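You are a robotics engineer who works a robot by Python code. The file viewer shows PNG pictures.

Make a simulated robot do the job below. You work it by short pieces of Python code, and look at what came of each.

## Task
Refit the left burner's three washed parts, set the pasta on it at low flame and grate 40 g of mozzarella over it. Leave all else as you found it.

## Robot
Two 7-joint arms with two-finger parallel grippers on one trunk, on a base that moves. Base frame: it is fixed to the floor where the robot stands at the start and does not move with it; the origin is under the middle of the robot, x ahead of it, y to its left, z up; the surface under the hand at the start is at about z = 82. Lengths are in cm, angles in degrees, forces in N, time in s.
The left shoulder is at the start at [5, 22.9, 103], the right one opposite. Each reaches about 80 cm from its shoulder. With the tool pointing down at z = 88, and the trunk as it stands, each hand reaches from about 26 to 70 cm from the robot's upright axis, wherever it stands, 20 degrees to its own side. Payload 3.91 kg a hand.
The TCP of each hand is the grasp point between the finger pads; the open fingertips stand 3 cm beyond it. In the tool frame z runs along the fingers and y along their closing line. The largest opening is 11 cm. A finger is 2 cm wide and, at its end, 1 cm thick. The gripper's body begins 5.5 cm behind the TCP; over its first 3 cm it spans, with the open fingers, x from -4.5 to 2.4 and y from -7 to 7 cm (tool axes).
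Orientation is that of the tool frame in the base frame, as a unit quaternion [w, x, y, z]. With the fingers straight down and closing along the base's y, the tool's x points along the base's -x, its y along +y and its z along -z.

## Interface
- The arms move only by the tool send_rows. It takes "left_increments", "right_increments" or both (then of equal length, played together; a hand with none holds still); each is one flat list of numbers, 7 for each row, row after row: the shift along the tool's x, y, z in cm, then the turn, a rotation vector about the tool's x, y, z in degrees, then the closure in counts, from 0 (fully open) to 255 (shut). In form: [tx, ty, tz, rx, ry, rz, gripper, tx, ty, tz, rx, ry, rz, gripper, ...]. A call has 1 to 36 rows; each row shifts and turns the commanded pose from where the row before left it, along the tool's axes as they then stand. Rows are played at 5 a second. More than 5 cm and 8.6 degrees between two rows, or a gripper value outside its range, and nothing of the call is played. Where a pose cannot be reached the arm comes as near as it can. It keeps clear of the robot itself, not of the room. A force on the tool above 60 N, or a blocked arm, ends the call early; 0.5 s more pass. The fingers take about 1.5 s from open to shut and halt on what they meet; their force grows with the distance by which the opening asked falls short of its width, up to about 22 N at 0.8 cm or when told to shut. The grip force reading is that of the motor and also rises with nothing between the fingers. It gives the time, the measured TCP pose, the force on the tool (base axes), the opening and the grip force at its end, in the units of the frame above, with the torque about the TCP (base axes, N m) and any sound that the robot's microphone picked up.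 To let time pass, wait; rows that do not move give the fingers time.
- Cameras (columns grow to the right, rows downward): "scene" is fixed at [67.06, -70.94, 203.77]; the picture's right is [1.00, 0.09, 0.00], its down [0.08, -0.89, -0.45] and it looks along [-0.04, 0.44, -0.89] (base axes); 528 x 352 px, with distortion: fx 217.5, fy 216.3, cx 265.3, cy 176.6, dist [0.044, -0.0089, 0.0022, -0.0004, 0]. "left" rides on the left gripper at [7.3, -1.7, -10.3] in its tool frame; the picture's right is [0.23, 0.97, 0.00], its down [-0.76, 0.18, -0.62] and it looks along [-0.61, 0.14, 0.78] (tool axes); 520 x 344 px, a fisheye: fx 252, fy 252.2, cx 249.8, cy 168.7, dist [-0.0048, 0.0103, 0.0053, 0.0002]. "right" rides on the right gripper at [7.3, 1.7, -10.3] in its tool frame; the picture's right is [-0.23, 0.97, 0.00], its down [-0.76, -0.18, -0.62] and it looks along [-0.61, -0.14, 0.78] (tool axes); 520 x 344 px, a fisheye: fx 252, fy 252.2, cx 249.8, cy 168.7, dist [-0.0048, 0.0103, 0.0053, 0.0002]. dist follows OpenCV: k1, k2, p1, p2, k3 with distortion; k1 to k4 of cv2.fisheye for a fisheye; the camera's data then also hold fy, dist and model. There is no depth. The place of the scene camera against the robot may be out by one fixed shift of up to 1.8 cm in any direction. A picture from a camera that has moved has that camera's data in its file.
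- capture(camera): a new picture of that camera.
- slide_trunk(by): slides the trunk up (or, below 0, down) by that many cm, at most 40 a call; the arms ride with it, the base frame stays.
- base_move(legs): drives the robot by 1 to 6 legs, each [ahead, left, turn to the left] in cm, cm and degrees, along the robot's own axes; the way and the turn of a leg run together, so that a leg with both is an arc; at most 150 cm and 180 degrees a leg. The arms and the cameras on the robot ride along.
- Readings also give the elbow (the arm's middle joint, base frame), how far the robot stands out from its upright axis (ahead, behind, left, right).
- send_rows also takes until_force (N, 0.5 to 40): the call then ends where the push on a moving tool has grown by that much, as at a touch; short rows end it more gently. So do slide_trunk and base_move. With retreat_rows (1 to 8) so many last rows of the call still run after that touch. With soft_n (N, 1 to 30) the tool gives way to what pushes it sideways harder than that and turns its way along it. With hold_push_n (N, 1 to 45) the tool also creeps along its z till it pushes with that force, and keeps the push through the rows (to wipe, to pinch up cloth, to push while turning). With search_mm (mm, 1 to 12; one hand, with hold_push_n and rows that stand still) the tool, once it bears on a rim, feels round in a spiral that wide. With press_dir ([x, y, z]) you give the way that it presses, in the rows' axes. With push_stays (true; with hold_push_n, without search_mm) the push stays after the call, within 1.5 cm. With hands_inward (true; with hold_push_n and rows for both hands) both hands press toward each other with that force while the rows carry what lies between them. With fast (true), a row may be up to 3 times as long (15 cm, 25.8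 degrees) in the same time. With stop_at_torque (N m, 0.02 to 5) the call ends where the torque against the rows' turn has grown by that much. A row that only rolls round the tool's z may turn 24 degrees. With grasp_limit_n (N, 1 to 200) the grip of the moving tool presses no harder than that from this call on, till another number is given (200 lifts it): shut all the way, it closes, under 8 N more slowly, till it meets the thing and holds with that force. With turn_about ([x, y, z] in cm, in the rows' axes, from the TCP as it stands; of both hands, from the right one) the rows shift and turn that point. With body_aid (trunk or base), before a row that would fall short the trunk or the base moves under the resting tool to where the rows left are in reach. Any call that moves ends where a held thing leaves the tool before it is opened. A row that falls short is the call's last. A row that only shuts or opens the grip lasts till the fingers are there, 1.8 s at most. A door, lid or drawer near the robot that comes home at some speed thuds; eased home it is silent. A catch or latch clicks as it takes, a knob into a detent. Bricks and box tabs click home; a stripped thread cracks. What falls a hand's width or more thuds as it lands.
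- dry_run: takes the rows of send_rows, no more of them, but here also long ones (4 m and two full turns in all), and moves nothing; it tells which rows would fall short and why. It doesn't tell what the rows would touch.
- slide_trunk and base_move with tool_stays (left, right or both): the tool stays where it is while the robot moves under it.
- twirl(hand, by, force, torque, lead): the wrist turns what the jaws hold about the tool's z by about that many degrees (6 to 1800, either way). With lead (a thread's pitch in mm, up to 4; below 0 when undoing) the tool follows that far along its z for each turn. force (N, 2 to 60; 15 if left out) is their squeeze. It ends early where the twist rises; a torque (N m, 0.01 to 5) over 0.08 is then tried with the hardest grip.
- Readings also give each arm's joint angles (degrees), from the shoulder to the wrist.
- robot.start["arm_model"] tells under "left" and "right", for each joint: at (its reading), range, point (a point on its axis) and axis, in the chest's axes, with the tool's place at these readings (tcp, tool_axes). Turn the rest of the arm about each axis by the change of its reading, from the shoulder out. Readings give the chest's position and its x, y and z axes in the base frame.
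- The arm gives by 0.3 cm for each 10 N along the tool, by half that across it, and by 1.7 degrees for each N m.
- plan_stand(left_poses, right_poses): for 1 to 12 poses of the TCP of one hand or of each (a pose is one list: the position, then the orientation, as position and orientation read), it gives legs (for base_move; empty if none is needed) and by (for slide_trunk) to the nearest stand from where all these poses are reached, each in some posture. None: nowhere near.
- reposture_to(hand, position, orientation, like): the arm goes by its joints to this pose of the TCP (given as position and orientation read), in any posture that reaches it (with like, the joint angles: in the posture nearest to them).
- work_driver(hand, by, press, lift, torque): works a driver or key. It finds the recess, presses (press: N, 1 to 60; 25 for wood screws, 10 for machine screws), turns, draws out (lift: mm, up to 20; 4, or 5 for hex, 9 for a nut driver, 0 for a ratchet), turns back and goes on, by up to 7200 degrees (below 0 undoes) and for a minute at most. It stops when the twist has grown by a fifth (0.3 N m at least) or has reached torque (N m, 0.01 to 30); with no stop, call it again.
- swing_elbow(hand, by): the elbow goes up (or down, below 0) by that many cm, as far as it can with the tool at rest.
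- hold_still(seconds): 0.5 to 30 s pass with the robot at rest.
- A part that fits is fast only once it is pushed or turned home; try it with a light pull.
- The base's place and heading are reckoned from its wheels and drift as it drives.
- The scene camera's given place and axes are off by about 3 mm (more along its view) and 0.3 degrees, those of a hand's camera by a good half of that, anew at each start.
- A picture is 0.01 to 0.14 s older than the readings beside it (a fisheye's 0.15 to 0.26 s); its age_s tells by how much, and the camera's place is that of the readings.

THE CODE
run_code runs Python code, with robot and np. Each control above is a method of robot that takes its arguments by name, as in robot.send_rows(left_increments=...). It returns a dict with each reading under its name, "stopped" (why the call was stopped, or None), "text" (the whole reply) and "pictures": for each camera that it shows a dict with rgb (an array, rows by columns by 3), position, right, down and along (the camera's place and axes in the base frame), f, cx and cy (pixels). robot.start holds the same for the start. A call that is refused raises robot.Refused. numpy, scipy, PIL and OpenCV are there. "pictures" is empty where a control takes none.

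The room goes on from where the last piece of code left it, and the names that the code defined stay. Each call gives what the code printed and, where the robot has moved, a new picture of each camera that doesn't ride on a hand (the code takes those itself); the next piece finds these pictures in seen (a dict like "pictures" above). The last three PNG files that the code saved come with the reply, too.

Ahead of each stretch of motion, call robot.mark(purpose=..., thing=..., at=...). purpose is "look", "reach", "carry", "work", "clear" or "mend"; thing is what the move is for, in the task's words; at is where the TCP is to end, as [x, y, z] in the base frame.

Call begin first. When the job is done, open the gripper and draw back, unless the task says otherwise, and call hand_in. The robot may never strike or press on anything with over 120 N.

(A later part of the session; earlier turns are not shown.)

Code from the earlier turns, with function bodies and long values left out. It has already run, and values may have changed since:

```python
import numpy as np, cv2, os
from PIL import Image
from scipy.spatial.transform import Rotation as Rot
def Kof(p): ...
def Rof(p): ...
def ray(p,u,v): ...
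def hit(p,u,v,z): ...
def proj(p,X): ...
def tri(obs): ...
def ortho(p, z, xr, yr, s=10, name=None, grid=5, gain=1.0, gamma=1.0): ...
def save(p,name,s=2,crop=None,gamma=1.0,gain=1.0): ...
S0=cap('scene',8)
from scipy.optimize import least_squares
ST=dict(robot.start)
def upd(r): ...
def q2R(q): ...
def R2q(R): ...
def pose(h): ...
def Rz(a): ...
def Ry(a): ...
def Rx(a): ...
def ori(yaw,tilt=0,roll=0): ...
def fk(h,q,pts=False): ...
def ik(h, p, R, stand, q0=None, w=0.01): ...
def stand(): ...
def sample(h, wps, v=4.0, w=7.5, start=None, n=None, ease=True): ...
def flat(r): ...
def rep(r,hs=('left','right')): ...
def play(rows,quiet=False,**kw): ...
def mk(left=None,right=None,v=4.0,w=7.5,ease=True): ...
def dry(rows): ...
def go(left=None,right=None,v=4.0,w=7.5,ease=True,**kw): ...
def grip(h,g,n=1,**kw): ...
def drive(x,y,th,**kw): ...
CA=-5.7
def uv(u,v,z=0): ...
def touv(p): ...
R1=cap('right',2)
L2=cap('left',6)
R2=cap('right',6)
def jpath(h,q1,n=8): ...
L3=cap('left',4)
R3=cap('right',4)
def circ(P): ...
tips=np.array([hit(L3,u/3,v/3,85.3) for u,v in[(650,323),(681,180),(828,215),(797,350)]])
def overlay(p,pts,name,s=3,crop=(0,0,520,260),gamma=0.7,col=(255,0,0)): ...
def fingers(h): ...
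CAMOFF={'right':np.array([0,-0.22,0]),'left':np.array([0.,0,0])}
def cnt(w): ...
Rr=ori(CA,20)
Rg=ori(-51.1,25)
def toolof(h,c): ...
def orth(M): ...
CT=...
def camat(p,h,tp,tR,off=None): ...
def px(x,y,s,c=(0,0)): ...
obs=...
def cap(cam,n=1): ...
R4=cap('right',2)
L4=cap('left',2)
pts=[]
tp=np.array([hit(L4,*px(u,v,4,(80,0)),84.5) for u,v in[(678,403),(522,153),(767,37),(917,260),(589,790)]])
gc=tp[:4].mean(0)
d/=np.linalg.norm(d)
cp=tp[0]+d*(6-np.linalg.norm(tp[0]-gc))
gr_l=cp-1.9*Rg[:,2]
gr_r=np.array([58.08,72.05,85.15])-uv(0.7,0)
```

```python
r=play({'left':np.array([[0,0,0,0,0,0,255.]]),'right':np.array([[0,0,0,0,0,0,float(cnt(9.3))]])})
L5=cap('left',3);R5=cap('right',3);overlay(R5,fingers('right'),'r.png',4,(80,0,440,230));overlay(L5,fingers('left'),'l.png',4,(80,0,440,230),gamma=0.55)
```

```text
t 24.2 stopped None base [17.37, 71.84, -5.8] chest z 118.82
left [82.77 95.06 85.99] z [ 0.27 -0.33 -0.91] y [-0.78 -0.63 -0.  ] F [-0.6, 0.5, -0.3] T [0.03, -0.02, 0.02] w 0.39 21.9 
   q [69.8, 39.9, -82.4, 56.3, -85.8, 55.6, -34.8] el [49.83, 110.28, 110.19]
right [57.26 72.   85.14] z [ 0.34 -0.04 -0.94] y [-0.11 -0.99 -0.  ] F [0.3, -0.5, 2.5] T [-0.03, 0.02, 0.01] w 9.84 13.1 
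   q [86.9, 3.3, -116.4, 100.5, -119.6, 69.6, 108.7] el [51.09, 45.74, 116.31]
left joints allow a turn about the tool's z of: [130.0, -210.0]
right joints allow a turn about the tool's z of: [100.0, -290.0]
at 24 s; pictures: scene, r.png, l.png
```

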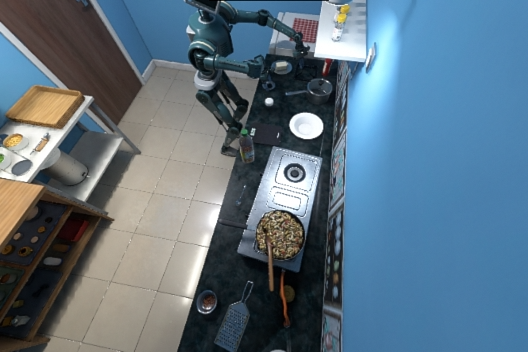

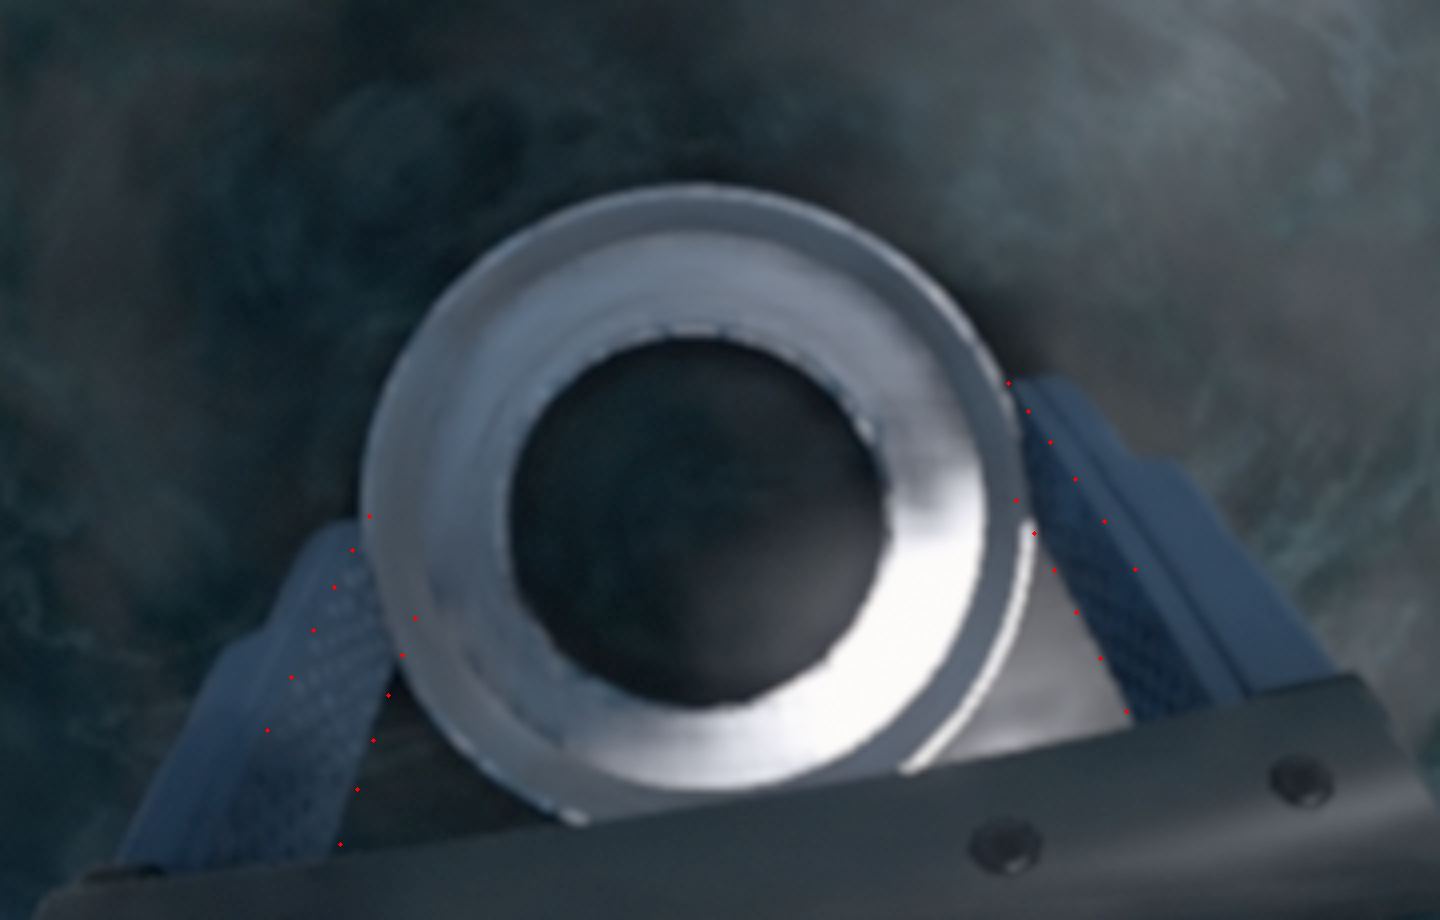

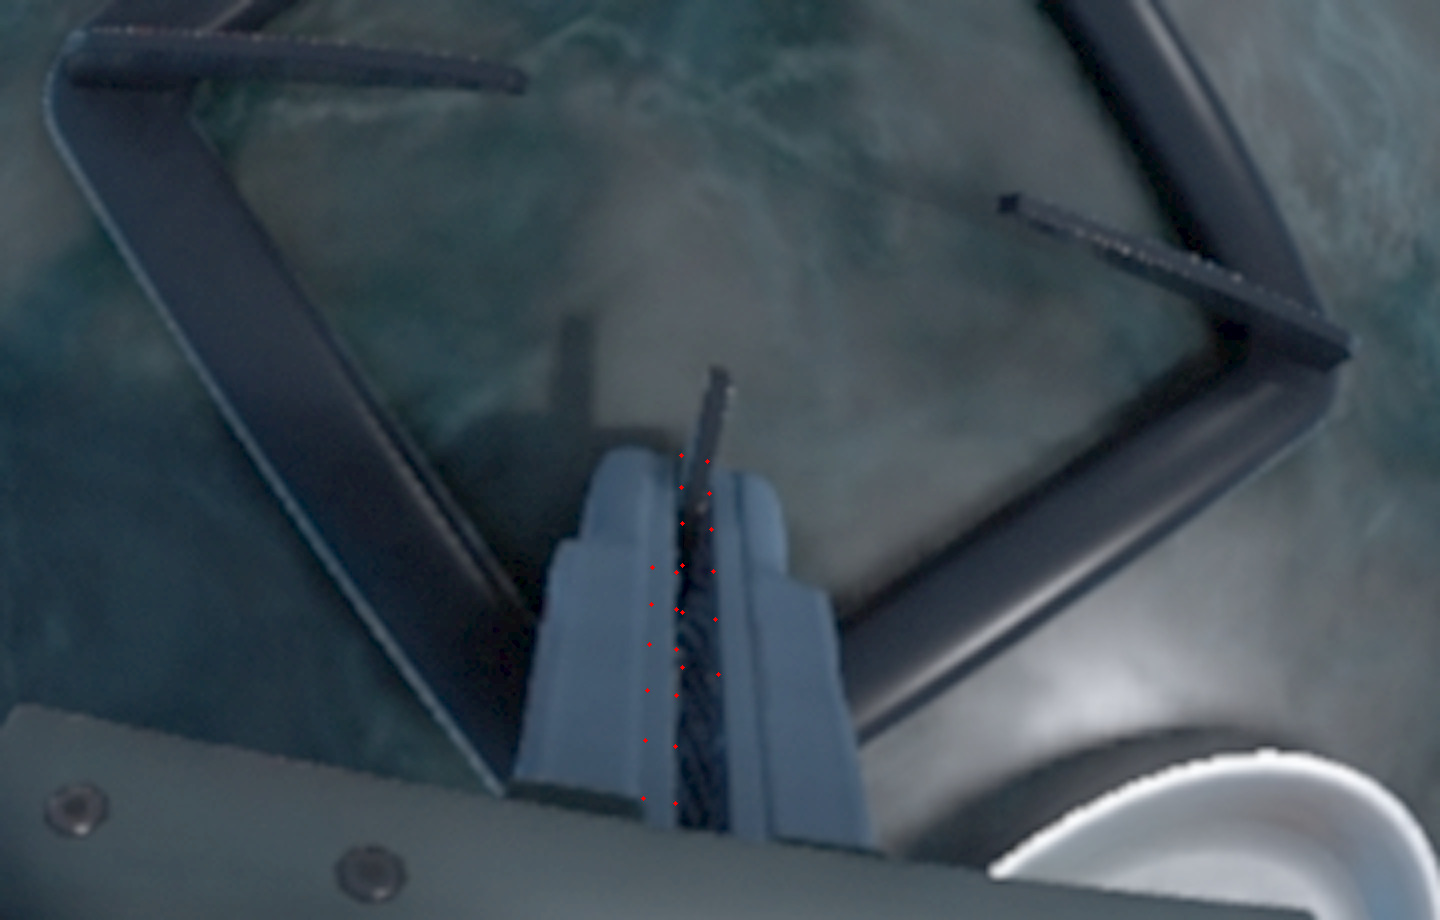

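```python
pl,Rl=pose('left');pr,Rr_=pose('right')
c,rr,e=circ([hit(R5,*px(u,v,4,(80,0)),82.8) for u,v in[(361,500),(700,183),(1031,515),(460,280),(935,275),(462,745),(945,735)]]);print(c,rr,e)
ringT=Rr_.T@(np.r_[c,82.0]-pr);ringR=Rr_.T.copy();print('ring bottom centre in tool',ringT)
tp=np.array([hit(L5,*px(u,v,4,(80,0)),84.4) for u,v in[(719,372),(524,82),(1002,204)]]);print(tp,(tp[1]+tp[2])/2)
grateT=Rl.T@(np.r_[(tp[1]+tp[2])[:2]/2,82.0]-pl);print(grateT)
for a,b in[((48,115),(500,792)),((860,745),(1325,415)),((195,125),(535,620)),((1075,0),(1320,310))]:
    A=hit(L5,*px(*a,4,(80,0)),82.6);B=hit(L5,*px(*b,4,(80,0)),82.6);print(np.degrees(np.arctan2(*(B-A)[[1,0]]))%90-90)
def rel(a,l,z):
    s=stand();return np.array([s[0],s[1],z])+Rz(s[2])@[a,l,0]
cl=rel(59,25,113);cr=rel(58,-18,110)
rows=mk(left=[(pl+[0,0,5],Rg),(pl*0.5+cl*0.5+[0,0,3],Rg),(cl,Rg)],right=[(pr+[0,0,5],Rr),(rel(48,-2,104),Rr),(cr,Rr)],v=3.2)
r=dry(rows)
robot.mark(purpose='carry',thing="burner's steel ring and pan support",at=[78.5,-10.6,93])
if 'fall short' not in r['text']:
    r=play(rows)
    L6=cap('left',2);R6=cap('right',2);save(L6,'l.png',2,gamma=0.6);save(R6,'r.png',2,gamma=0.7)
```

```text
[57.93 72.1 ] 5.084947348690269 0.06912504515309603
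ring bottom centre in tool [-0.44 -0.07  3.2 ]
[[84.8  92.34 84.4 ]
 [89.78 91.78 84.4 ]
 [84.26 87.36 84.4 ]] [87.02 89.57 84.4 ]
[4.67 0.01 6.49]
-6.205153725335066
-5.799874993416182
-5.538281100548318
-82.84454262623689
16 rows: every row is in reach
t 28.0 stopped None base [17.37, 71.84, -5.8] chest z 118.29
left [ 78.39  90.91 113.05] z [ 0.27 -0.33 -0.91] y [-0.78 -0.63 -0.  ] F [-0.1, -0.3, -2.7] T [0.13, 0.11, 0.0] w 0.38 21.6 
   q [96.1, 45.5, -77.1, 76.4, -84.0, 83.5, -13.5] el [49.25, 112.63, 121.28]
right [ 73.32  48.2  109.9 ] z [ 0.35 -0.03 -0.94] y [-0.1 -1.  -0. ] F [-1.1, -0.2, -0.1] T [0.0, 0.0, 0.01] w 9.84 12.9 
   q [107.7, 36.0, -99.3, 85.4, -91.1, 79.0, 49.7] el [43.51, 29.85, 125.82]
left joints allow a turn about the tool's z of: [150.0, -180.0]
right joints allow a turn about the tool's z of: [120.0, -220.0]
at 28 s; pictures: scene, l.png, r.png
```

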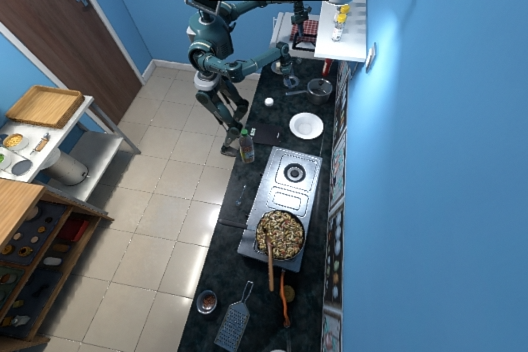

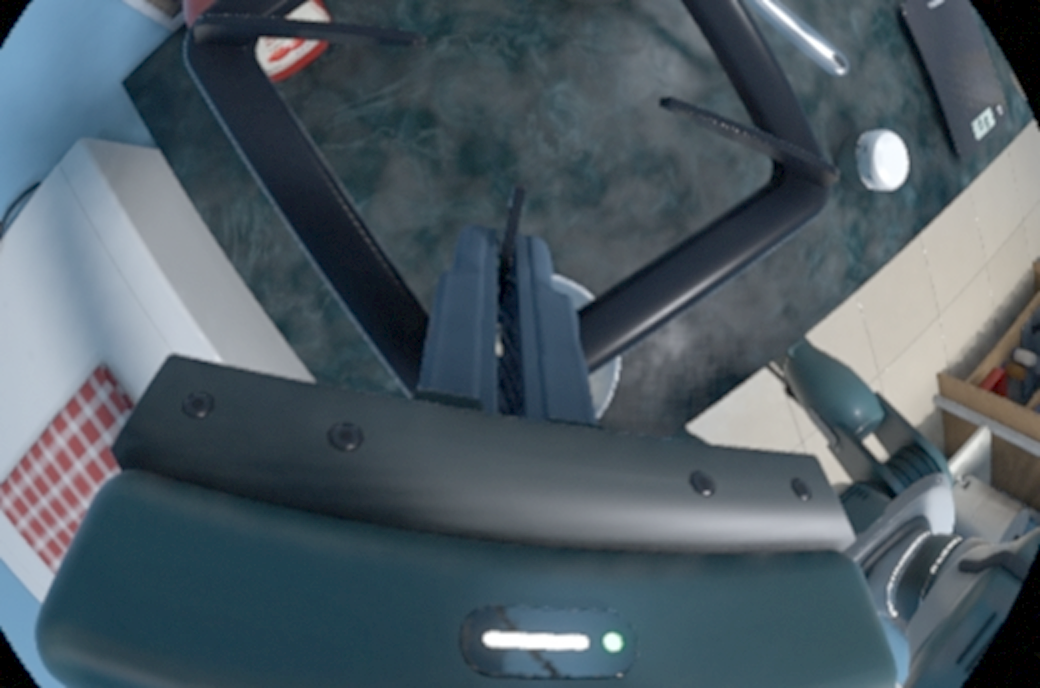

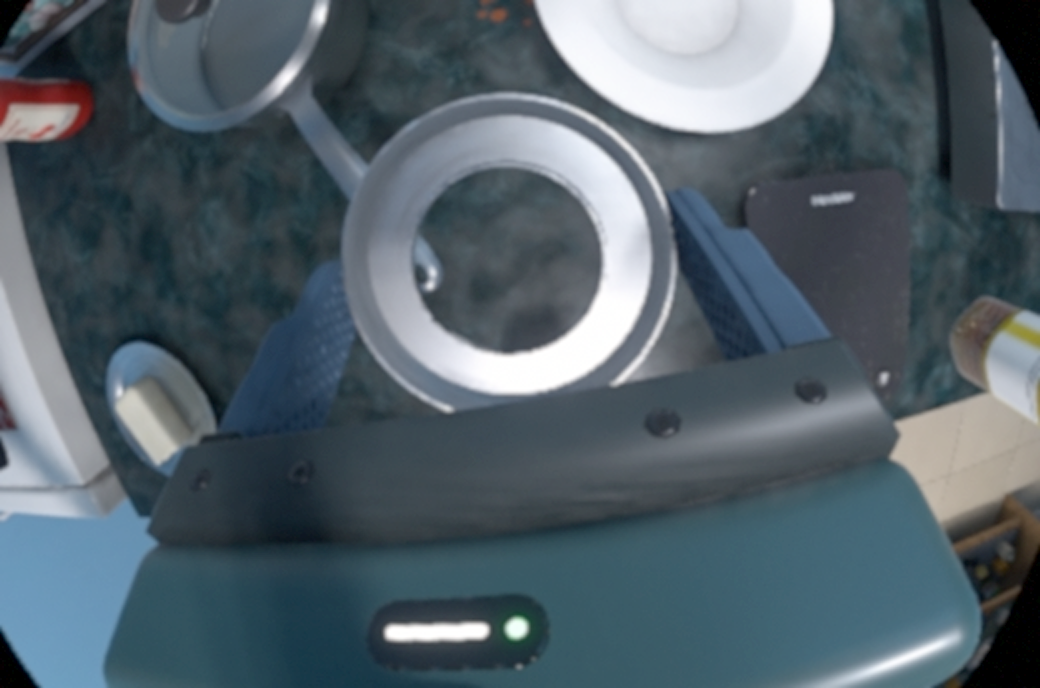

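```python
b=uv(13,0)
robot.mark(purpose='carry',thing="burner's steel ring",at=[78.2,-10.6,93])
r=drive(b[0],b[1],CA)
L7=cap('left',3);R7=cap('right',3);save(L7,'l.png',3,(0,0,520,260),gamma=0.7);save(R7,'r.png',3,(0,0,520,260),gamma=0.7)
```

```text
t 34.9 stopped None base [13.36, -1.1, -6.6] chest z 118.25
left [ 74.83  16.68 113.05] z [ 0.26 -0.33 -0.91] y [-0.79 -0.62 -0.  ] F [0.0, -0.7, -2.4] T [0.16, 0.13, 0.02] w 0.38 22.7 
   q [96.0, 45.5, -77.1, 76.3, -84.0, 83.5, -13.6] el [46.14, 38.92, 121.13]
right [ 69.02 -25.96 109.89] z [ 0.34 -0.04 -0.94] y [-0.11 -0.99 -0.  ] F [0.3, -0.6, -0.2] T [0.01, 0.02, -0.01] w 9.84 13.5 
   q [107.7, 35.9, -99.3, 85.4, -91.1, 79.0, 49.8] el [38.88, -43.8, 126.29]
[64.0, 29.5, 50.3, 46.2]
at 35 s; pictures: scene, l.png, r.png
```

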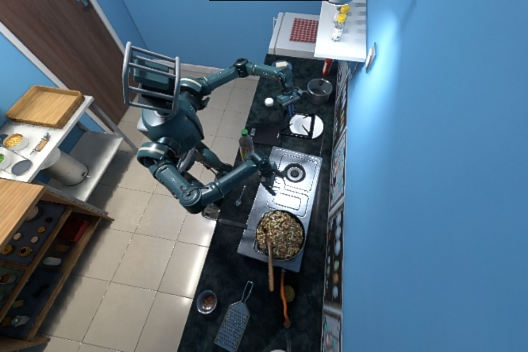

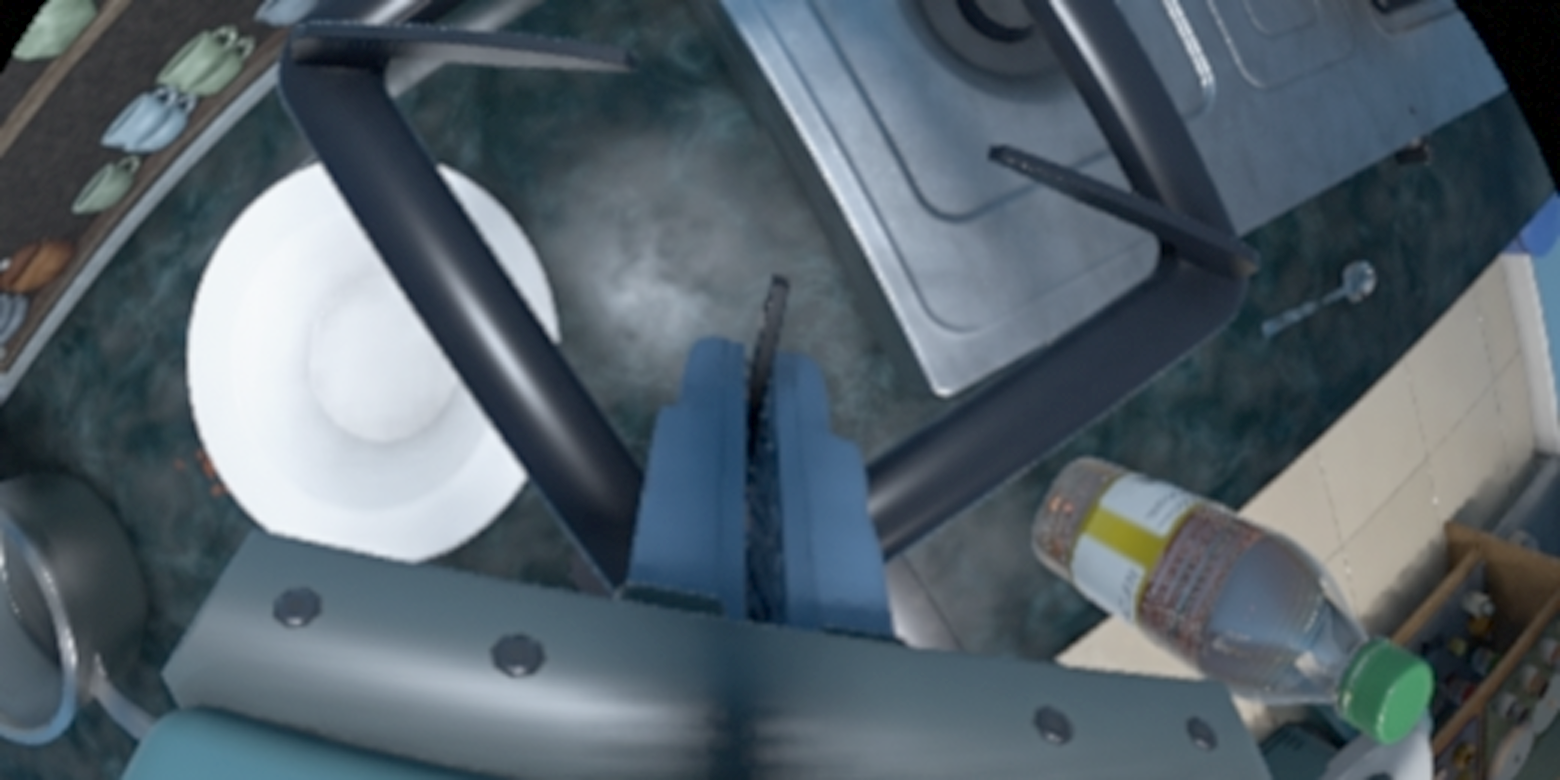

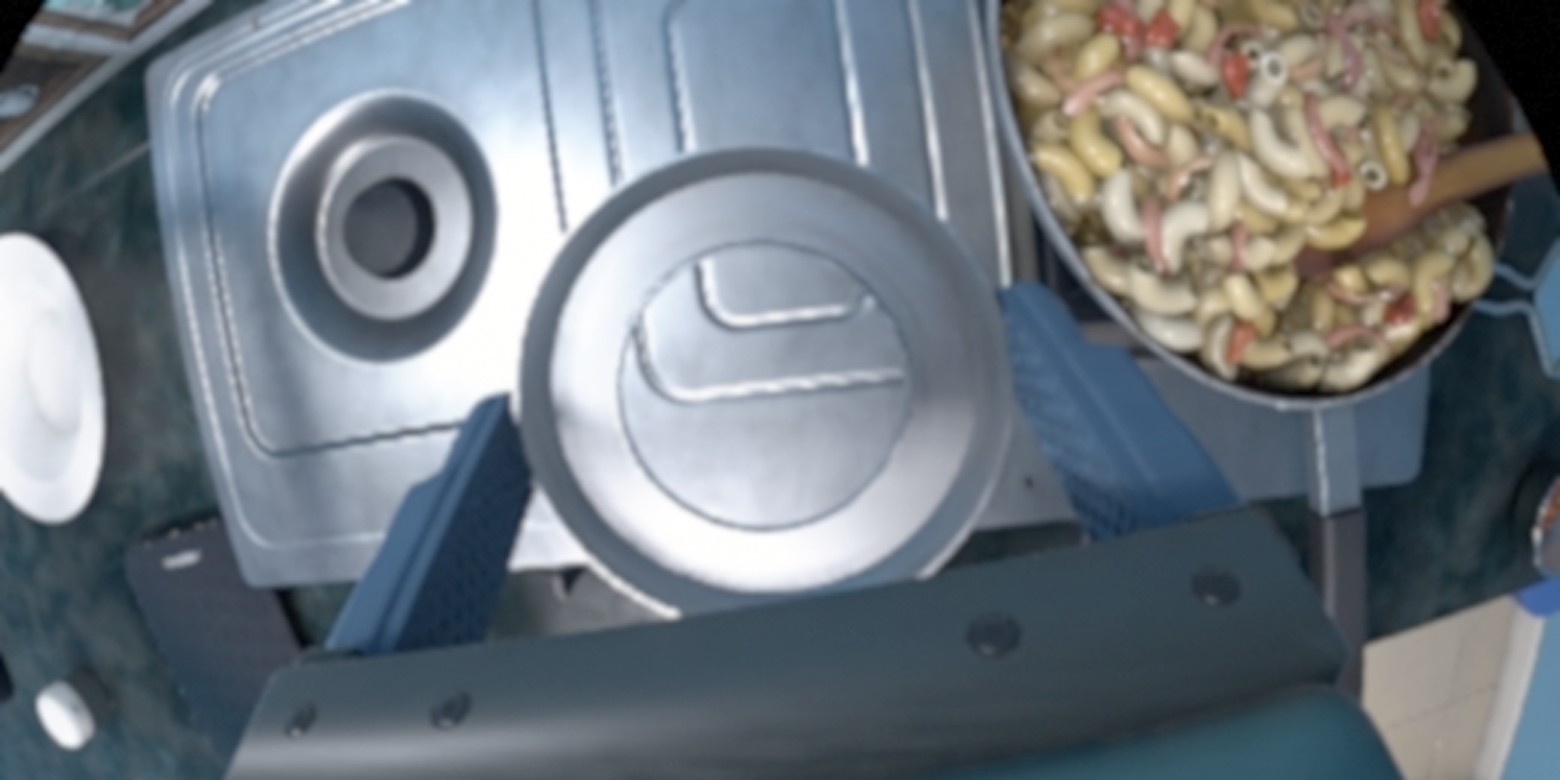

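```python
S7=cap('scene',6)
a=ortho(R7,89.8,(62,94),(-26,8),24,grid=2,gamma=0.9);b=ortho(L7,89.8,(62,94),(-26,8),24,grid=2,gamma=0.7)
Image.fromarray(np.hstack([a,b])).save('o1.png')
save(R7,'r.png',12,(80,20,180,130),gamma=0.9)
save(S0,'s.png',24,(275,152,315,192),gamma=1.0)
```

```text
at 35 s; pictures: o1.png, r.png, s.png
```

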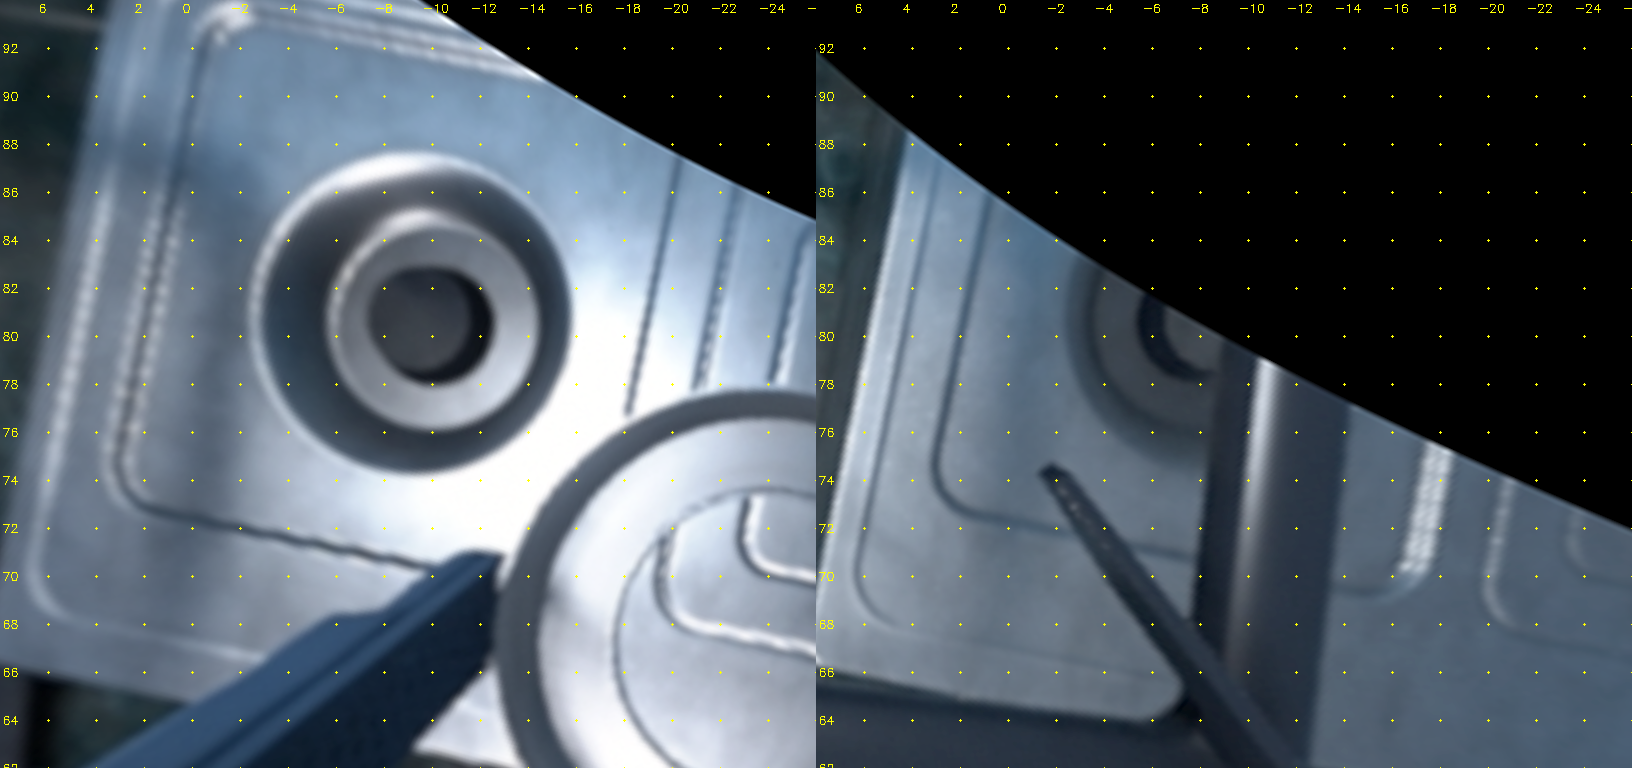

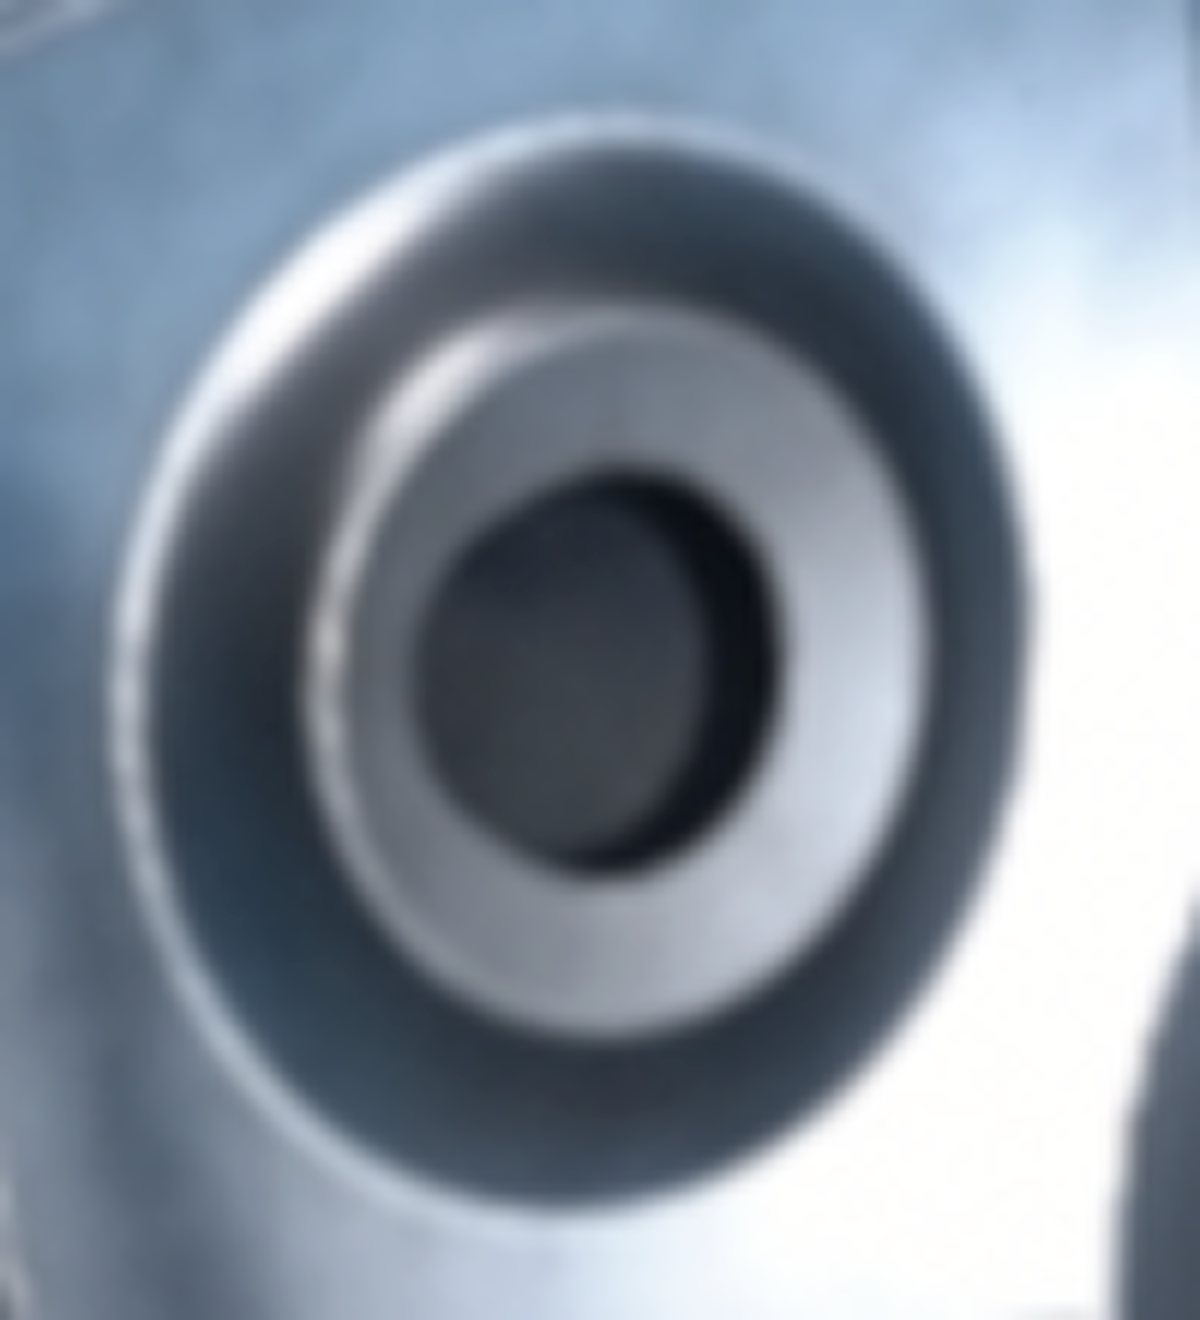

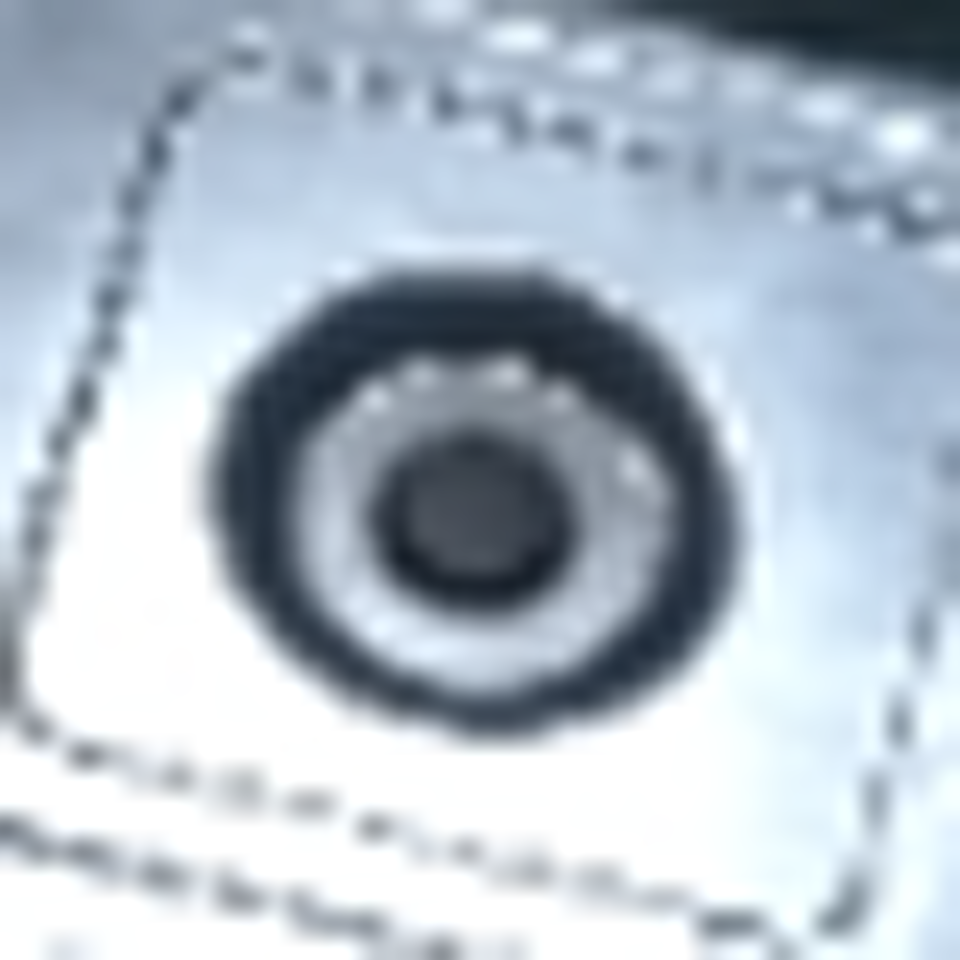

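```python
C=(80,20)
rim=[(108,690),(620,108),(1038,610),(560,1228),(260,290),(900,225),(930,1030),(230,1070)]
flo=[(345,660),(630,315),(928,650),(600,1040),(440,425),(840,410),(830,935),(420,950)]
top=[(412,670),(590,490),(708,670),(560,852),(470,535),(680,560),(670,790),(450,800)]
for z in (89.5,89.8,90.1): print(z,circ([hit(R7,*px(u,v,12,C),z) for u,v in rim]))
for z in (87.5,88,88.5,89): print('floor',z,circ([hit(R7,*px(u,v,12,C),z) for u,v in flo]))
for z in (88.5,89,89.5,90): print('top',z,circ([hit(R7,*px(u,v,12,C),z) for u,v in top]))
print('stove FL',tri([(R7,*px(245,585,3)),(L7,*px(945,397,3))]))
print('bead corner',tri([(R7,*px(268,450,3)),(L7,*px(950,218,3))]))
print('speck',tri([(R7,*px(1030,484,3)),(L7,*px(1412,113,3))]), hit(R1,*px(828,360,6,(120,90)),89.8))
ortho(R7,89.8,(50,100),(-66,12),18,'o1.png',grid=2,gamma=0.9)
```

```text
89.5 (array([80.98, -9.01]), np.float64(6.921648041189488), np.float64(0.12329083346341285))
89.8 (array([80.89, -9.19]), np.float64(6.8577541846539365), np.float64(0.12215273357989442))
90.1 (array([80.81, -9.36]), np.float64(6.793860328119867), np.float64(0.12101463369741694))
floor 87.5 (array([80.88, -8.95]), np.float64(4.566633744186952), np.float64(0.15947249260181007))
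floor 88 (array([80.76, -9.23]), np.float64(4.500448967307712), np.float64(0.1571612384188903))
floor 88.5 (array([80.63, -9.5 ]), np.float64(4.4342641904297775), np.float64(0.15484998423762075))
floor 89 (array([80.5 , -9.77]), np.float64(4.368079413550875), np.float64(0.15253873005481555))
top 88.5 (array([81.12, -8.72]), np.float64(2.2620882777060514), np.float64(0.046203139243635505))
top 89 (array([80.98, -9.  ]), np.float64(2.2283248839372094), np.float64(0.045513522132223816))
top 89.5 (array([80.85, -9.29]), np.float64(2.194561490168592), np.float64(0.04482390502183753))
top 90 (array([80.71, -9.57]), np.float64(2.160798096398102), np.float64(0.044134287909001646))
stove FL (array([66.65,  8.36, 90.38]), [array([0.1, 0.7]), array([-0.5, -0.7])])
bead corner (array([73.18,  2.4 , 89.73]), [array([0.1, 0.4]), array([-0.2, -0.4])])
speck (array([ 59.54, -34.29,  89.94]), [array([0.1, 0.6]), array([-0.2, -0.3])]) [ 58.74 -34.7   89.8 ]
at 35 s; pictures: o1.png
```

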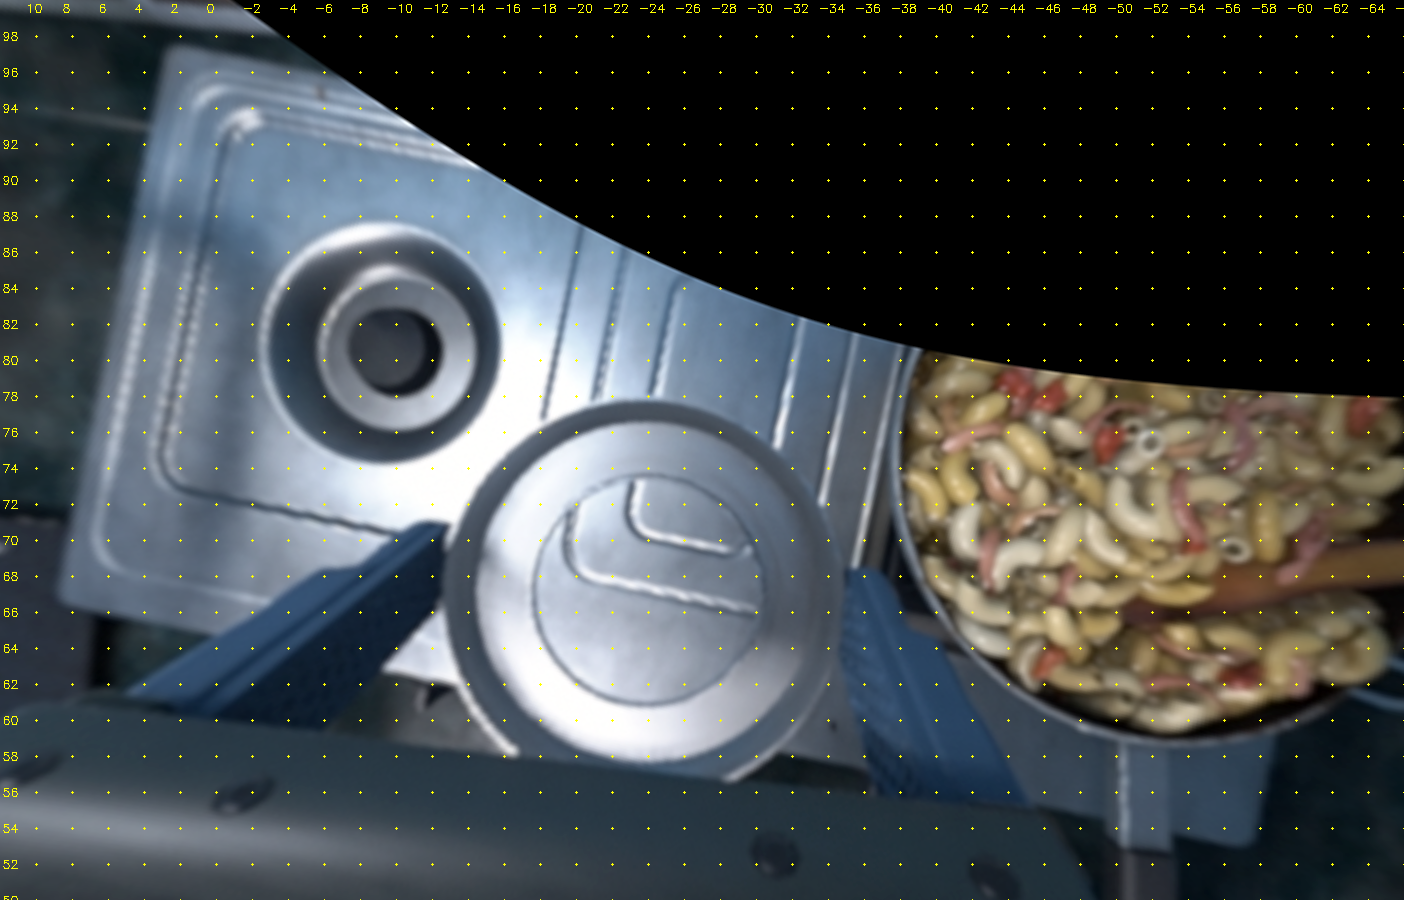

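```python
print(tri([(L6,*px(792,345,2)),(R3,*px(1050,458,3))]))
BC=np.array([80.85,-9.2,89.9])
for yaw,t in[(10,20),(10,23),(12,25)]:
    R=ori(yaw,t);p=np.r_[BC[:2],89.5]-R@ringT
    print(yaw,t,p,ik('right',p,R,stand(),q0=np.array(ST['right_joint angles'])))
    dry(mk(right=[(p+[0,0,4],R),(p,R)]))
```

```text
(array([43.39, 64.36, 73.6 ]), [array([ 3.6, -7.8]), array([-11.5,  10.6])])
10 20 [80.19 -9.39 92.66] (array([ 84.53,  -6.66, -99.57,  27.86, -91.49,  62.09,  20.15]), np.float64(0.009292161818959805), np.float64(0.00949327378074588), array([ 46.64, -22.67, 115.  ]))
10 rows: every row is in reach
10 23 [80.03 -9.42 92.62] (array([  85.21,   -2.49, -101.08,   36.75,  -94.25,   58.66,   26.24]), np.float64(0.005560433468592045), np.float64(0.005165351755285839), array([ 46.73, -24.94, 115.28]))
10 rows: every row is in reach
12 25 [79.93 -9.47 92.59] (array([  85.41,    0.  , -101.54,   41.4 ,  -95.69,   56.18,   27.14]), np.float64(0.004462517644962233), np.float64(0.0038505879854524236), array([ 46.7 , -26.3 , 115.37]))
10 rows: every row is in reach
at 35 s; pictures: scene
```

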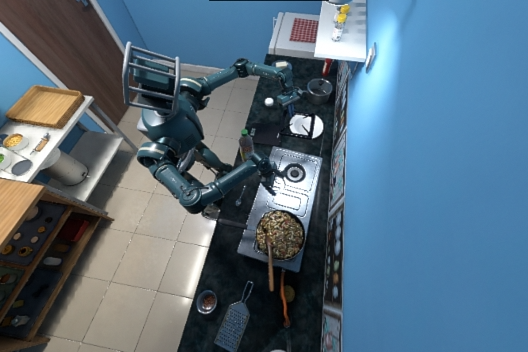

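```python
Rp=ori(10,22);pp=np.r_[BC[:2],89.5]-Rp@ringT
robot.mark(purpose='carry',thing="burner's steel ring",at=flat(pp))
r=go(right=[(pp+[-2,-3,9],Rp),(pp+[0,0,2.2],Rp)],v=3.2)
R8=cap('right',3);save(R8,'r.png',5,(120,0,400,230),gamma=0.9)
```

```text
t 37.5 stopped None base [13.37, -1.11, -6.6] chest z 118.26
right [79.96 -9.25 94.72] z [ 0.37  0.07 -0.93] y [ 0.17 -0.98 -0.  ] F [0.7, 0.1, 0.3] T [0.01, -0.01, -0.02] w 9.84 13.0 
   q [86.9, -2.4, -99.1, 36.8, -94.1, 61.9, 25.6] el [46.74, -24.95, 116.32]
right joints allow a turn about the tool's z of: [140.0, -190.0]
at 37 s; pictures: scene, r.png
```

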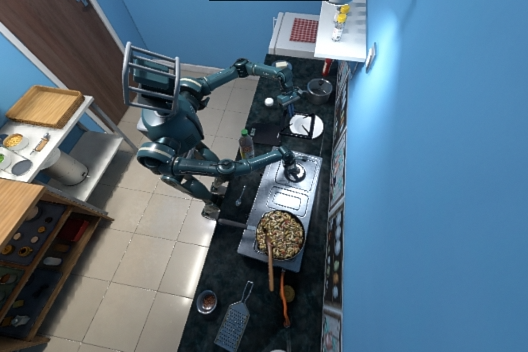

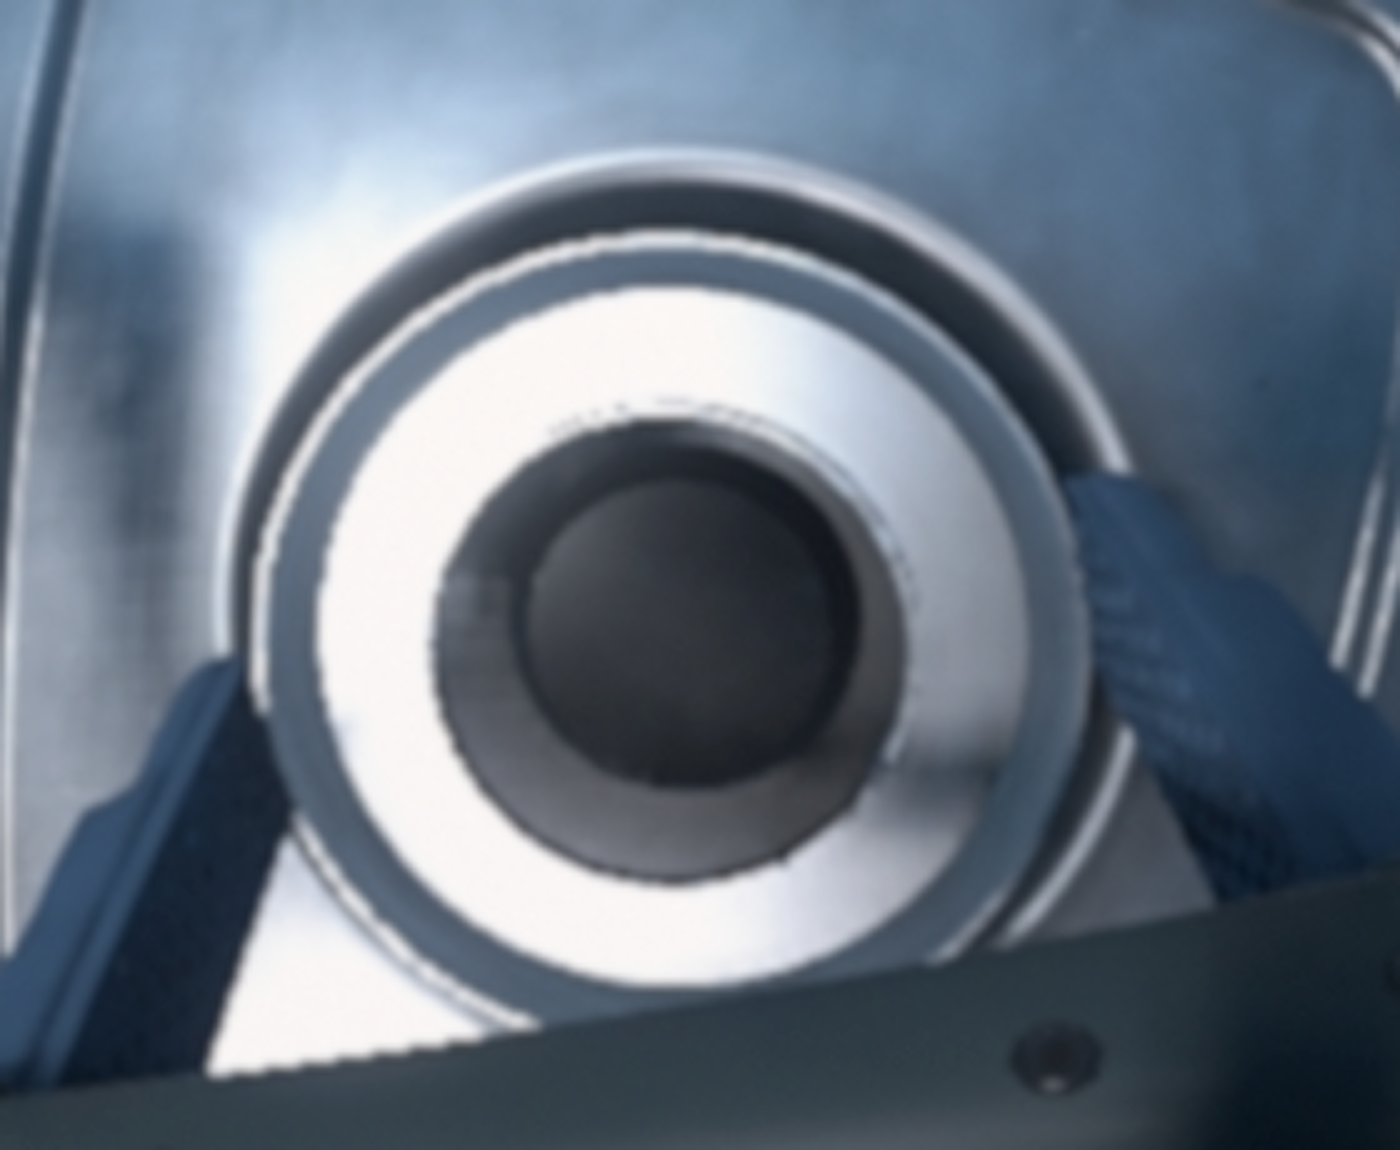

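```python
C=(120,0);pr,Rr_=pose('right');rb=pr+Rr_@ringT
w1=circ([hit(R8,*px(u,v,5,C),89.9) for u,v in[(213,600),(685,143),(400,245),(960,225),(1130,460),(1075,870)]]);print('well',w1)
w2=circ([hit(R8,*px(u,v,5,C),89.3) for u,v in[(528,625),(680,477),(828,625),(680,778)]]);print('boss top',w2)
w3=circ([hit(R8,*px(u,v,5,C),88.0) for u,v in[(512,615),(690,442),(861,615),(688,790)]]);print('boss foot',w3)
w4=circ([hit(R8,*px(u,v,5,C),rb[2]+0.1) for u,v in[(434,650),(670,417),(908,650),(672,886)]]);print('ring hole',w4,rb)
ctr=np.mean([w1[0],w2[0],w3[0]],0);BC=np.r_[ctr,89.9]
tgt=pr+np.r_[ctr-w4[0],89.45-rb[2]];print(tgt)
r=go(right=[(tgt+[0,0,1.2],Rp),(tgt,Rp)],v=0.5,until_force=2.5)
R9=cap('right',3);save(R9,'r.png',4,(120,0,400,230),gamma=0.9)
```

```text
well (array([80.78, -9.06]), np.float64(6.716521236848168), np.float64(0.09600462534798826))
boss top (array([80.69, -9.04]), np.float64(2.1461446447697283), np.float64(0.014763611698247026))
boss foot (array([80.69, -9.08]), np.float64(2.6693541399286573), np.float64(0.009732799104105627))
ring hole (array([80.64, -9.09]), np.float64(2.9421533161120155), np.float64(0.000675739785104934)) [80.7  -9.08 91.62]
[80.01 -9.26 92.58]
t 39.4 stopped stopped in row 7 (right hand): the force on the tool changed by as much as was asked; the commanded pose now lies on the row's line, as far along as the tool got base [13.37, -1.11, -6.6] chest z 118.25
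right [80.09 -9.41 93.07] z [ 0.37  0.06 -0.93] y [ 0.17 -0.99  0.  ] F [-1.1, 0.3, 1.4] T [0.0, 0.03, 0.0] w 9.84 12.9 
   q [85.1, -3.3, -99.3, 34.5, -94.3, 60.5, 24.5] el [46.59, -24.6, 115.27]
right joints allow a turn about the tool's z of: [150.0, -190.0]
stopped in row 7 (right hand): the force on the tool changed by as much as was asked; the commanded pose now lies on the row's line, as far along as the tool got
at 39 s; pictures: scene, r.png
```

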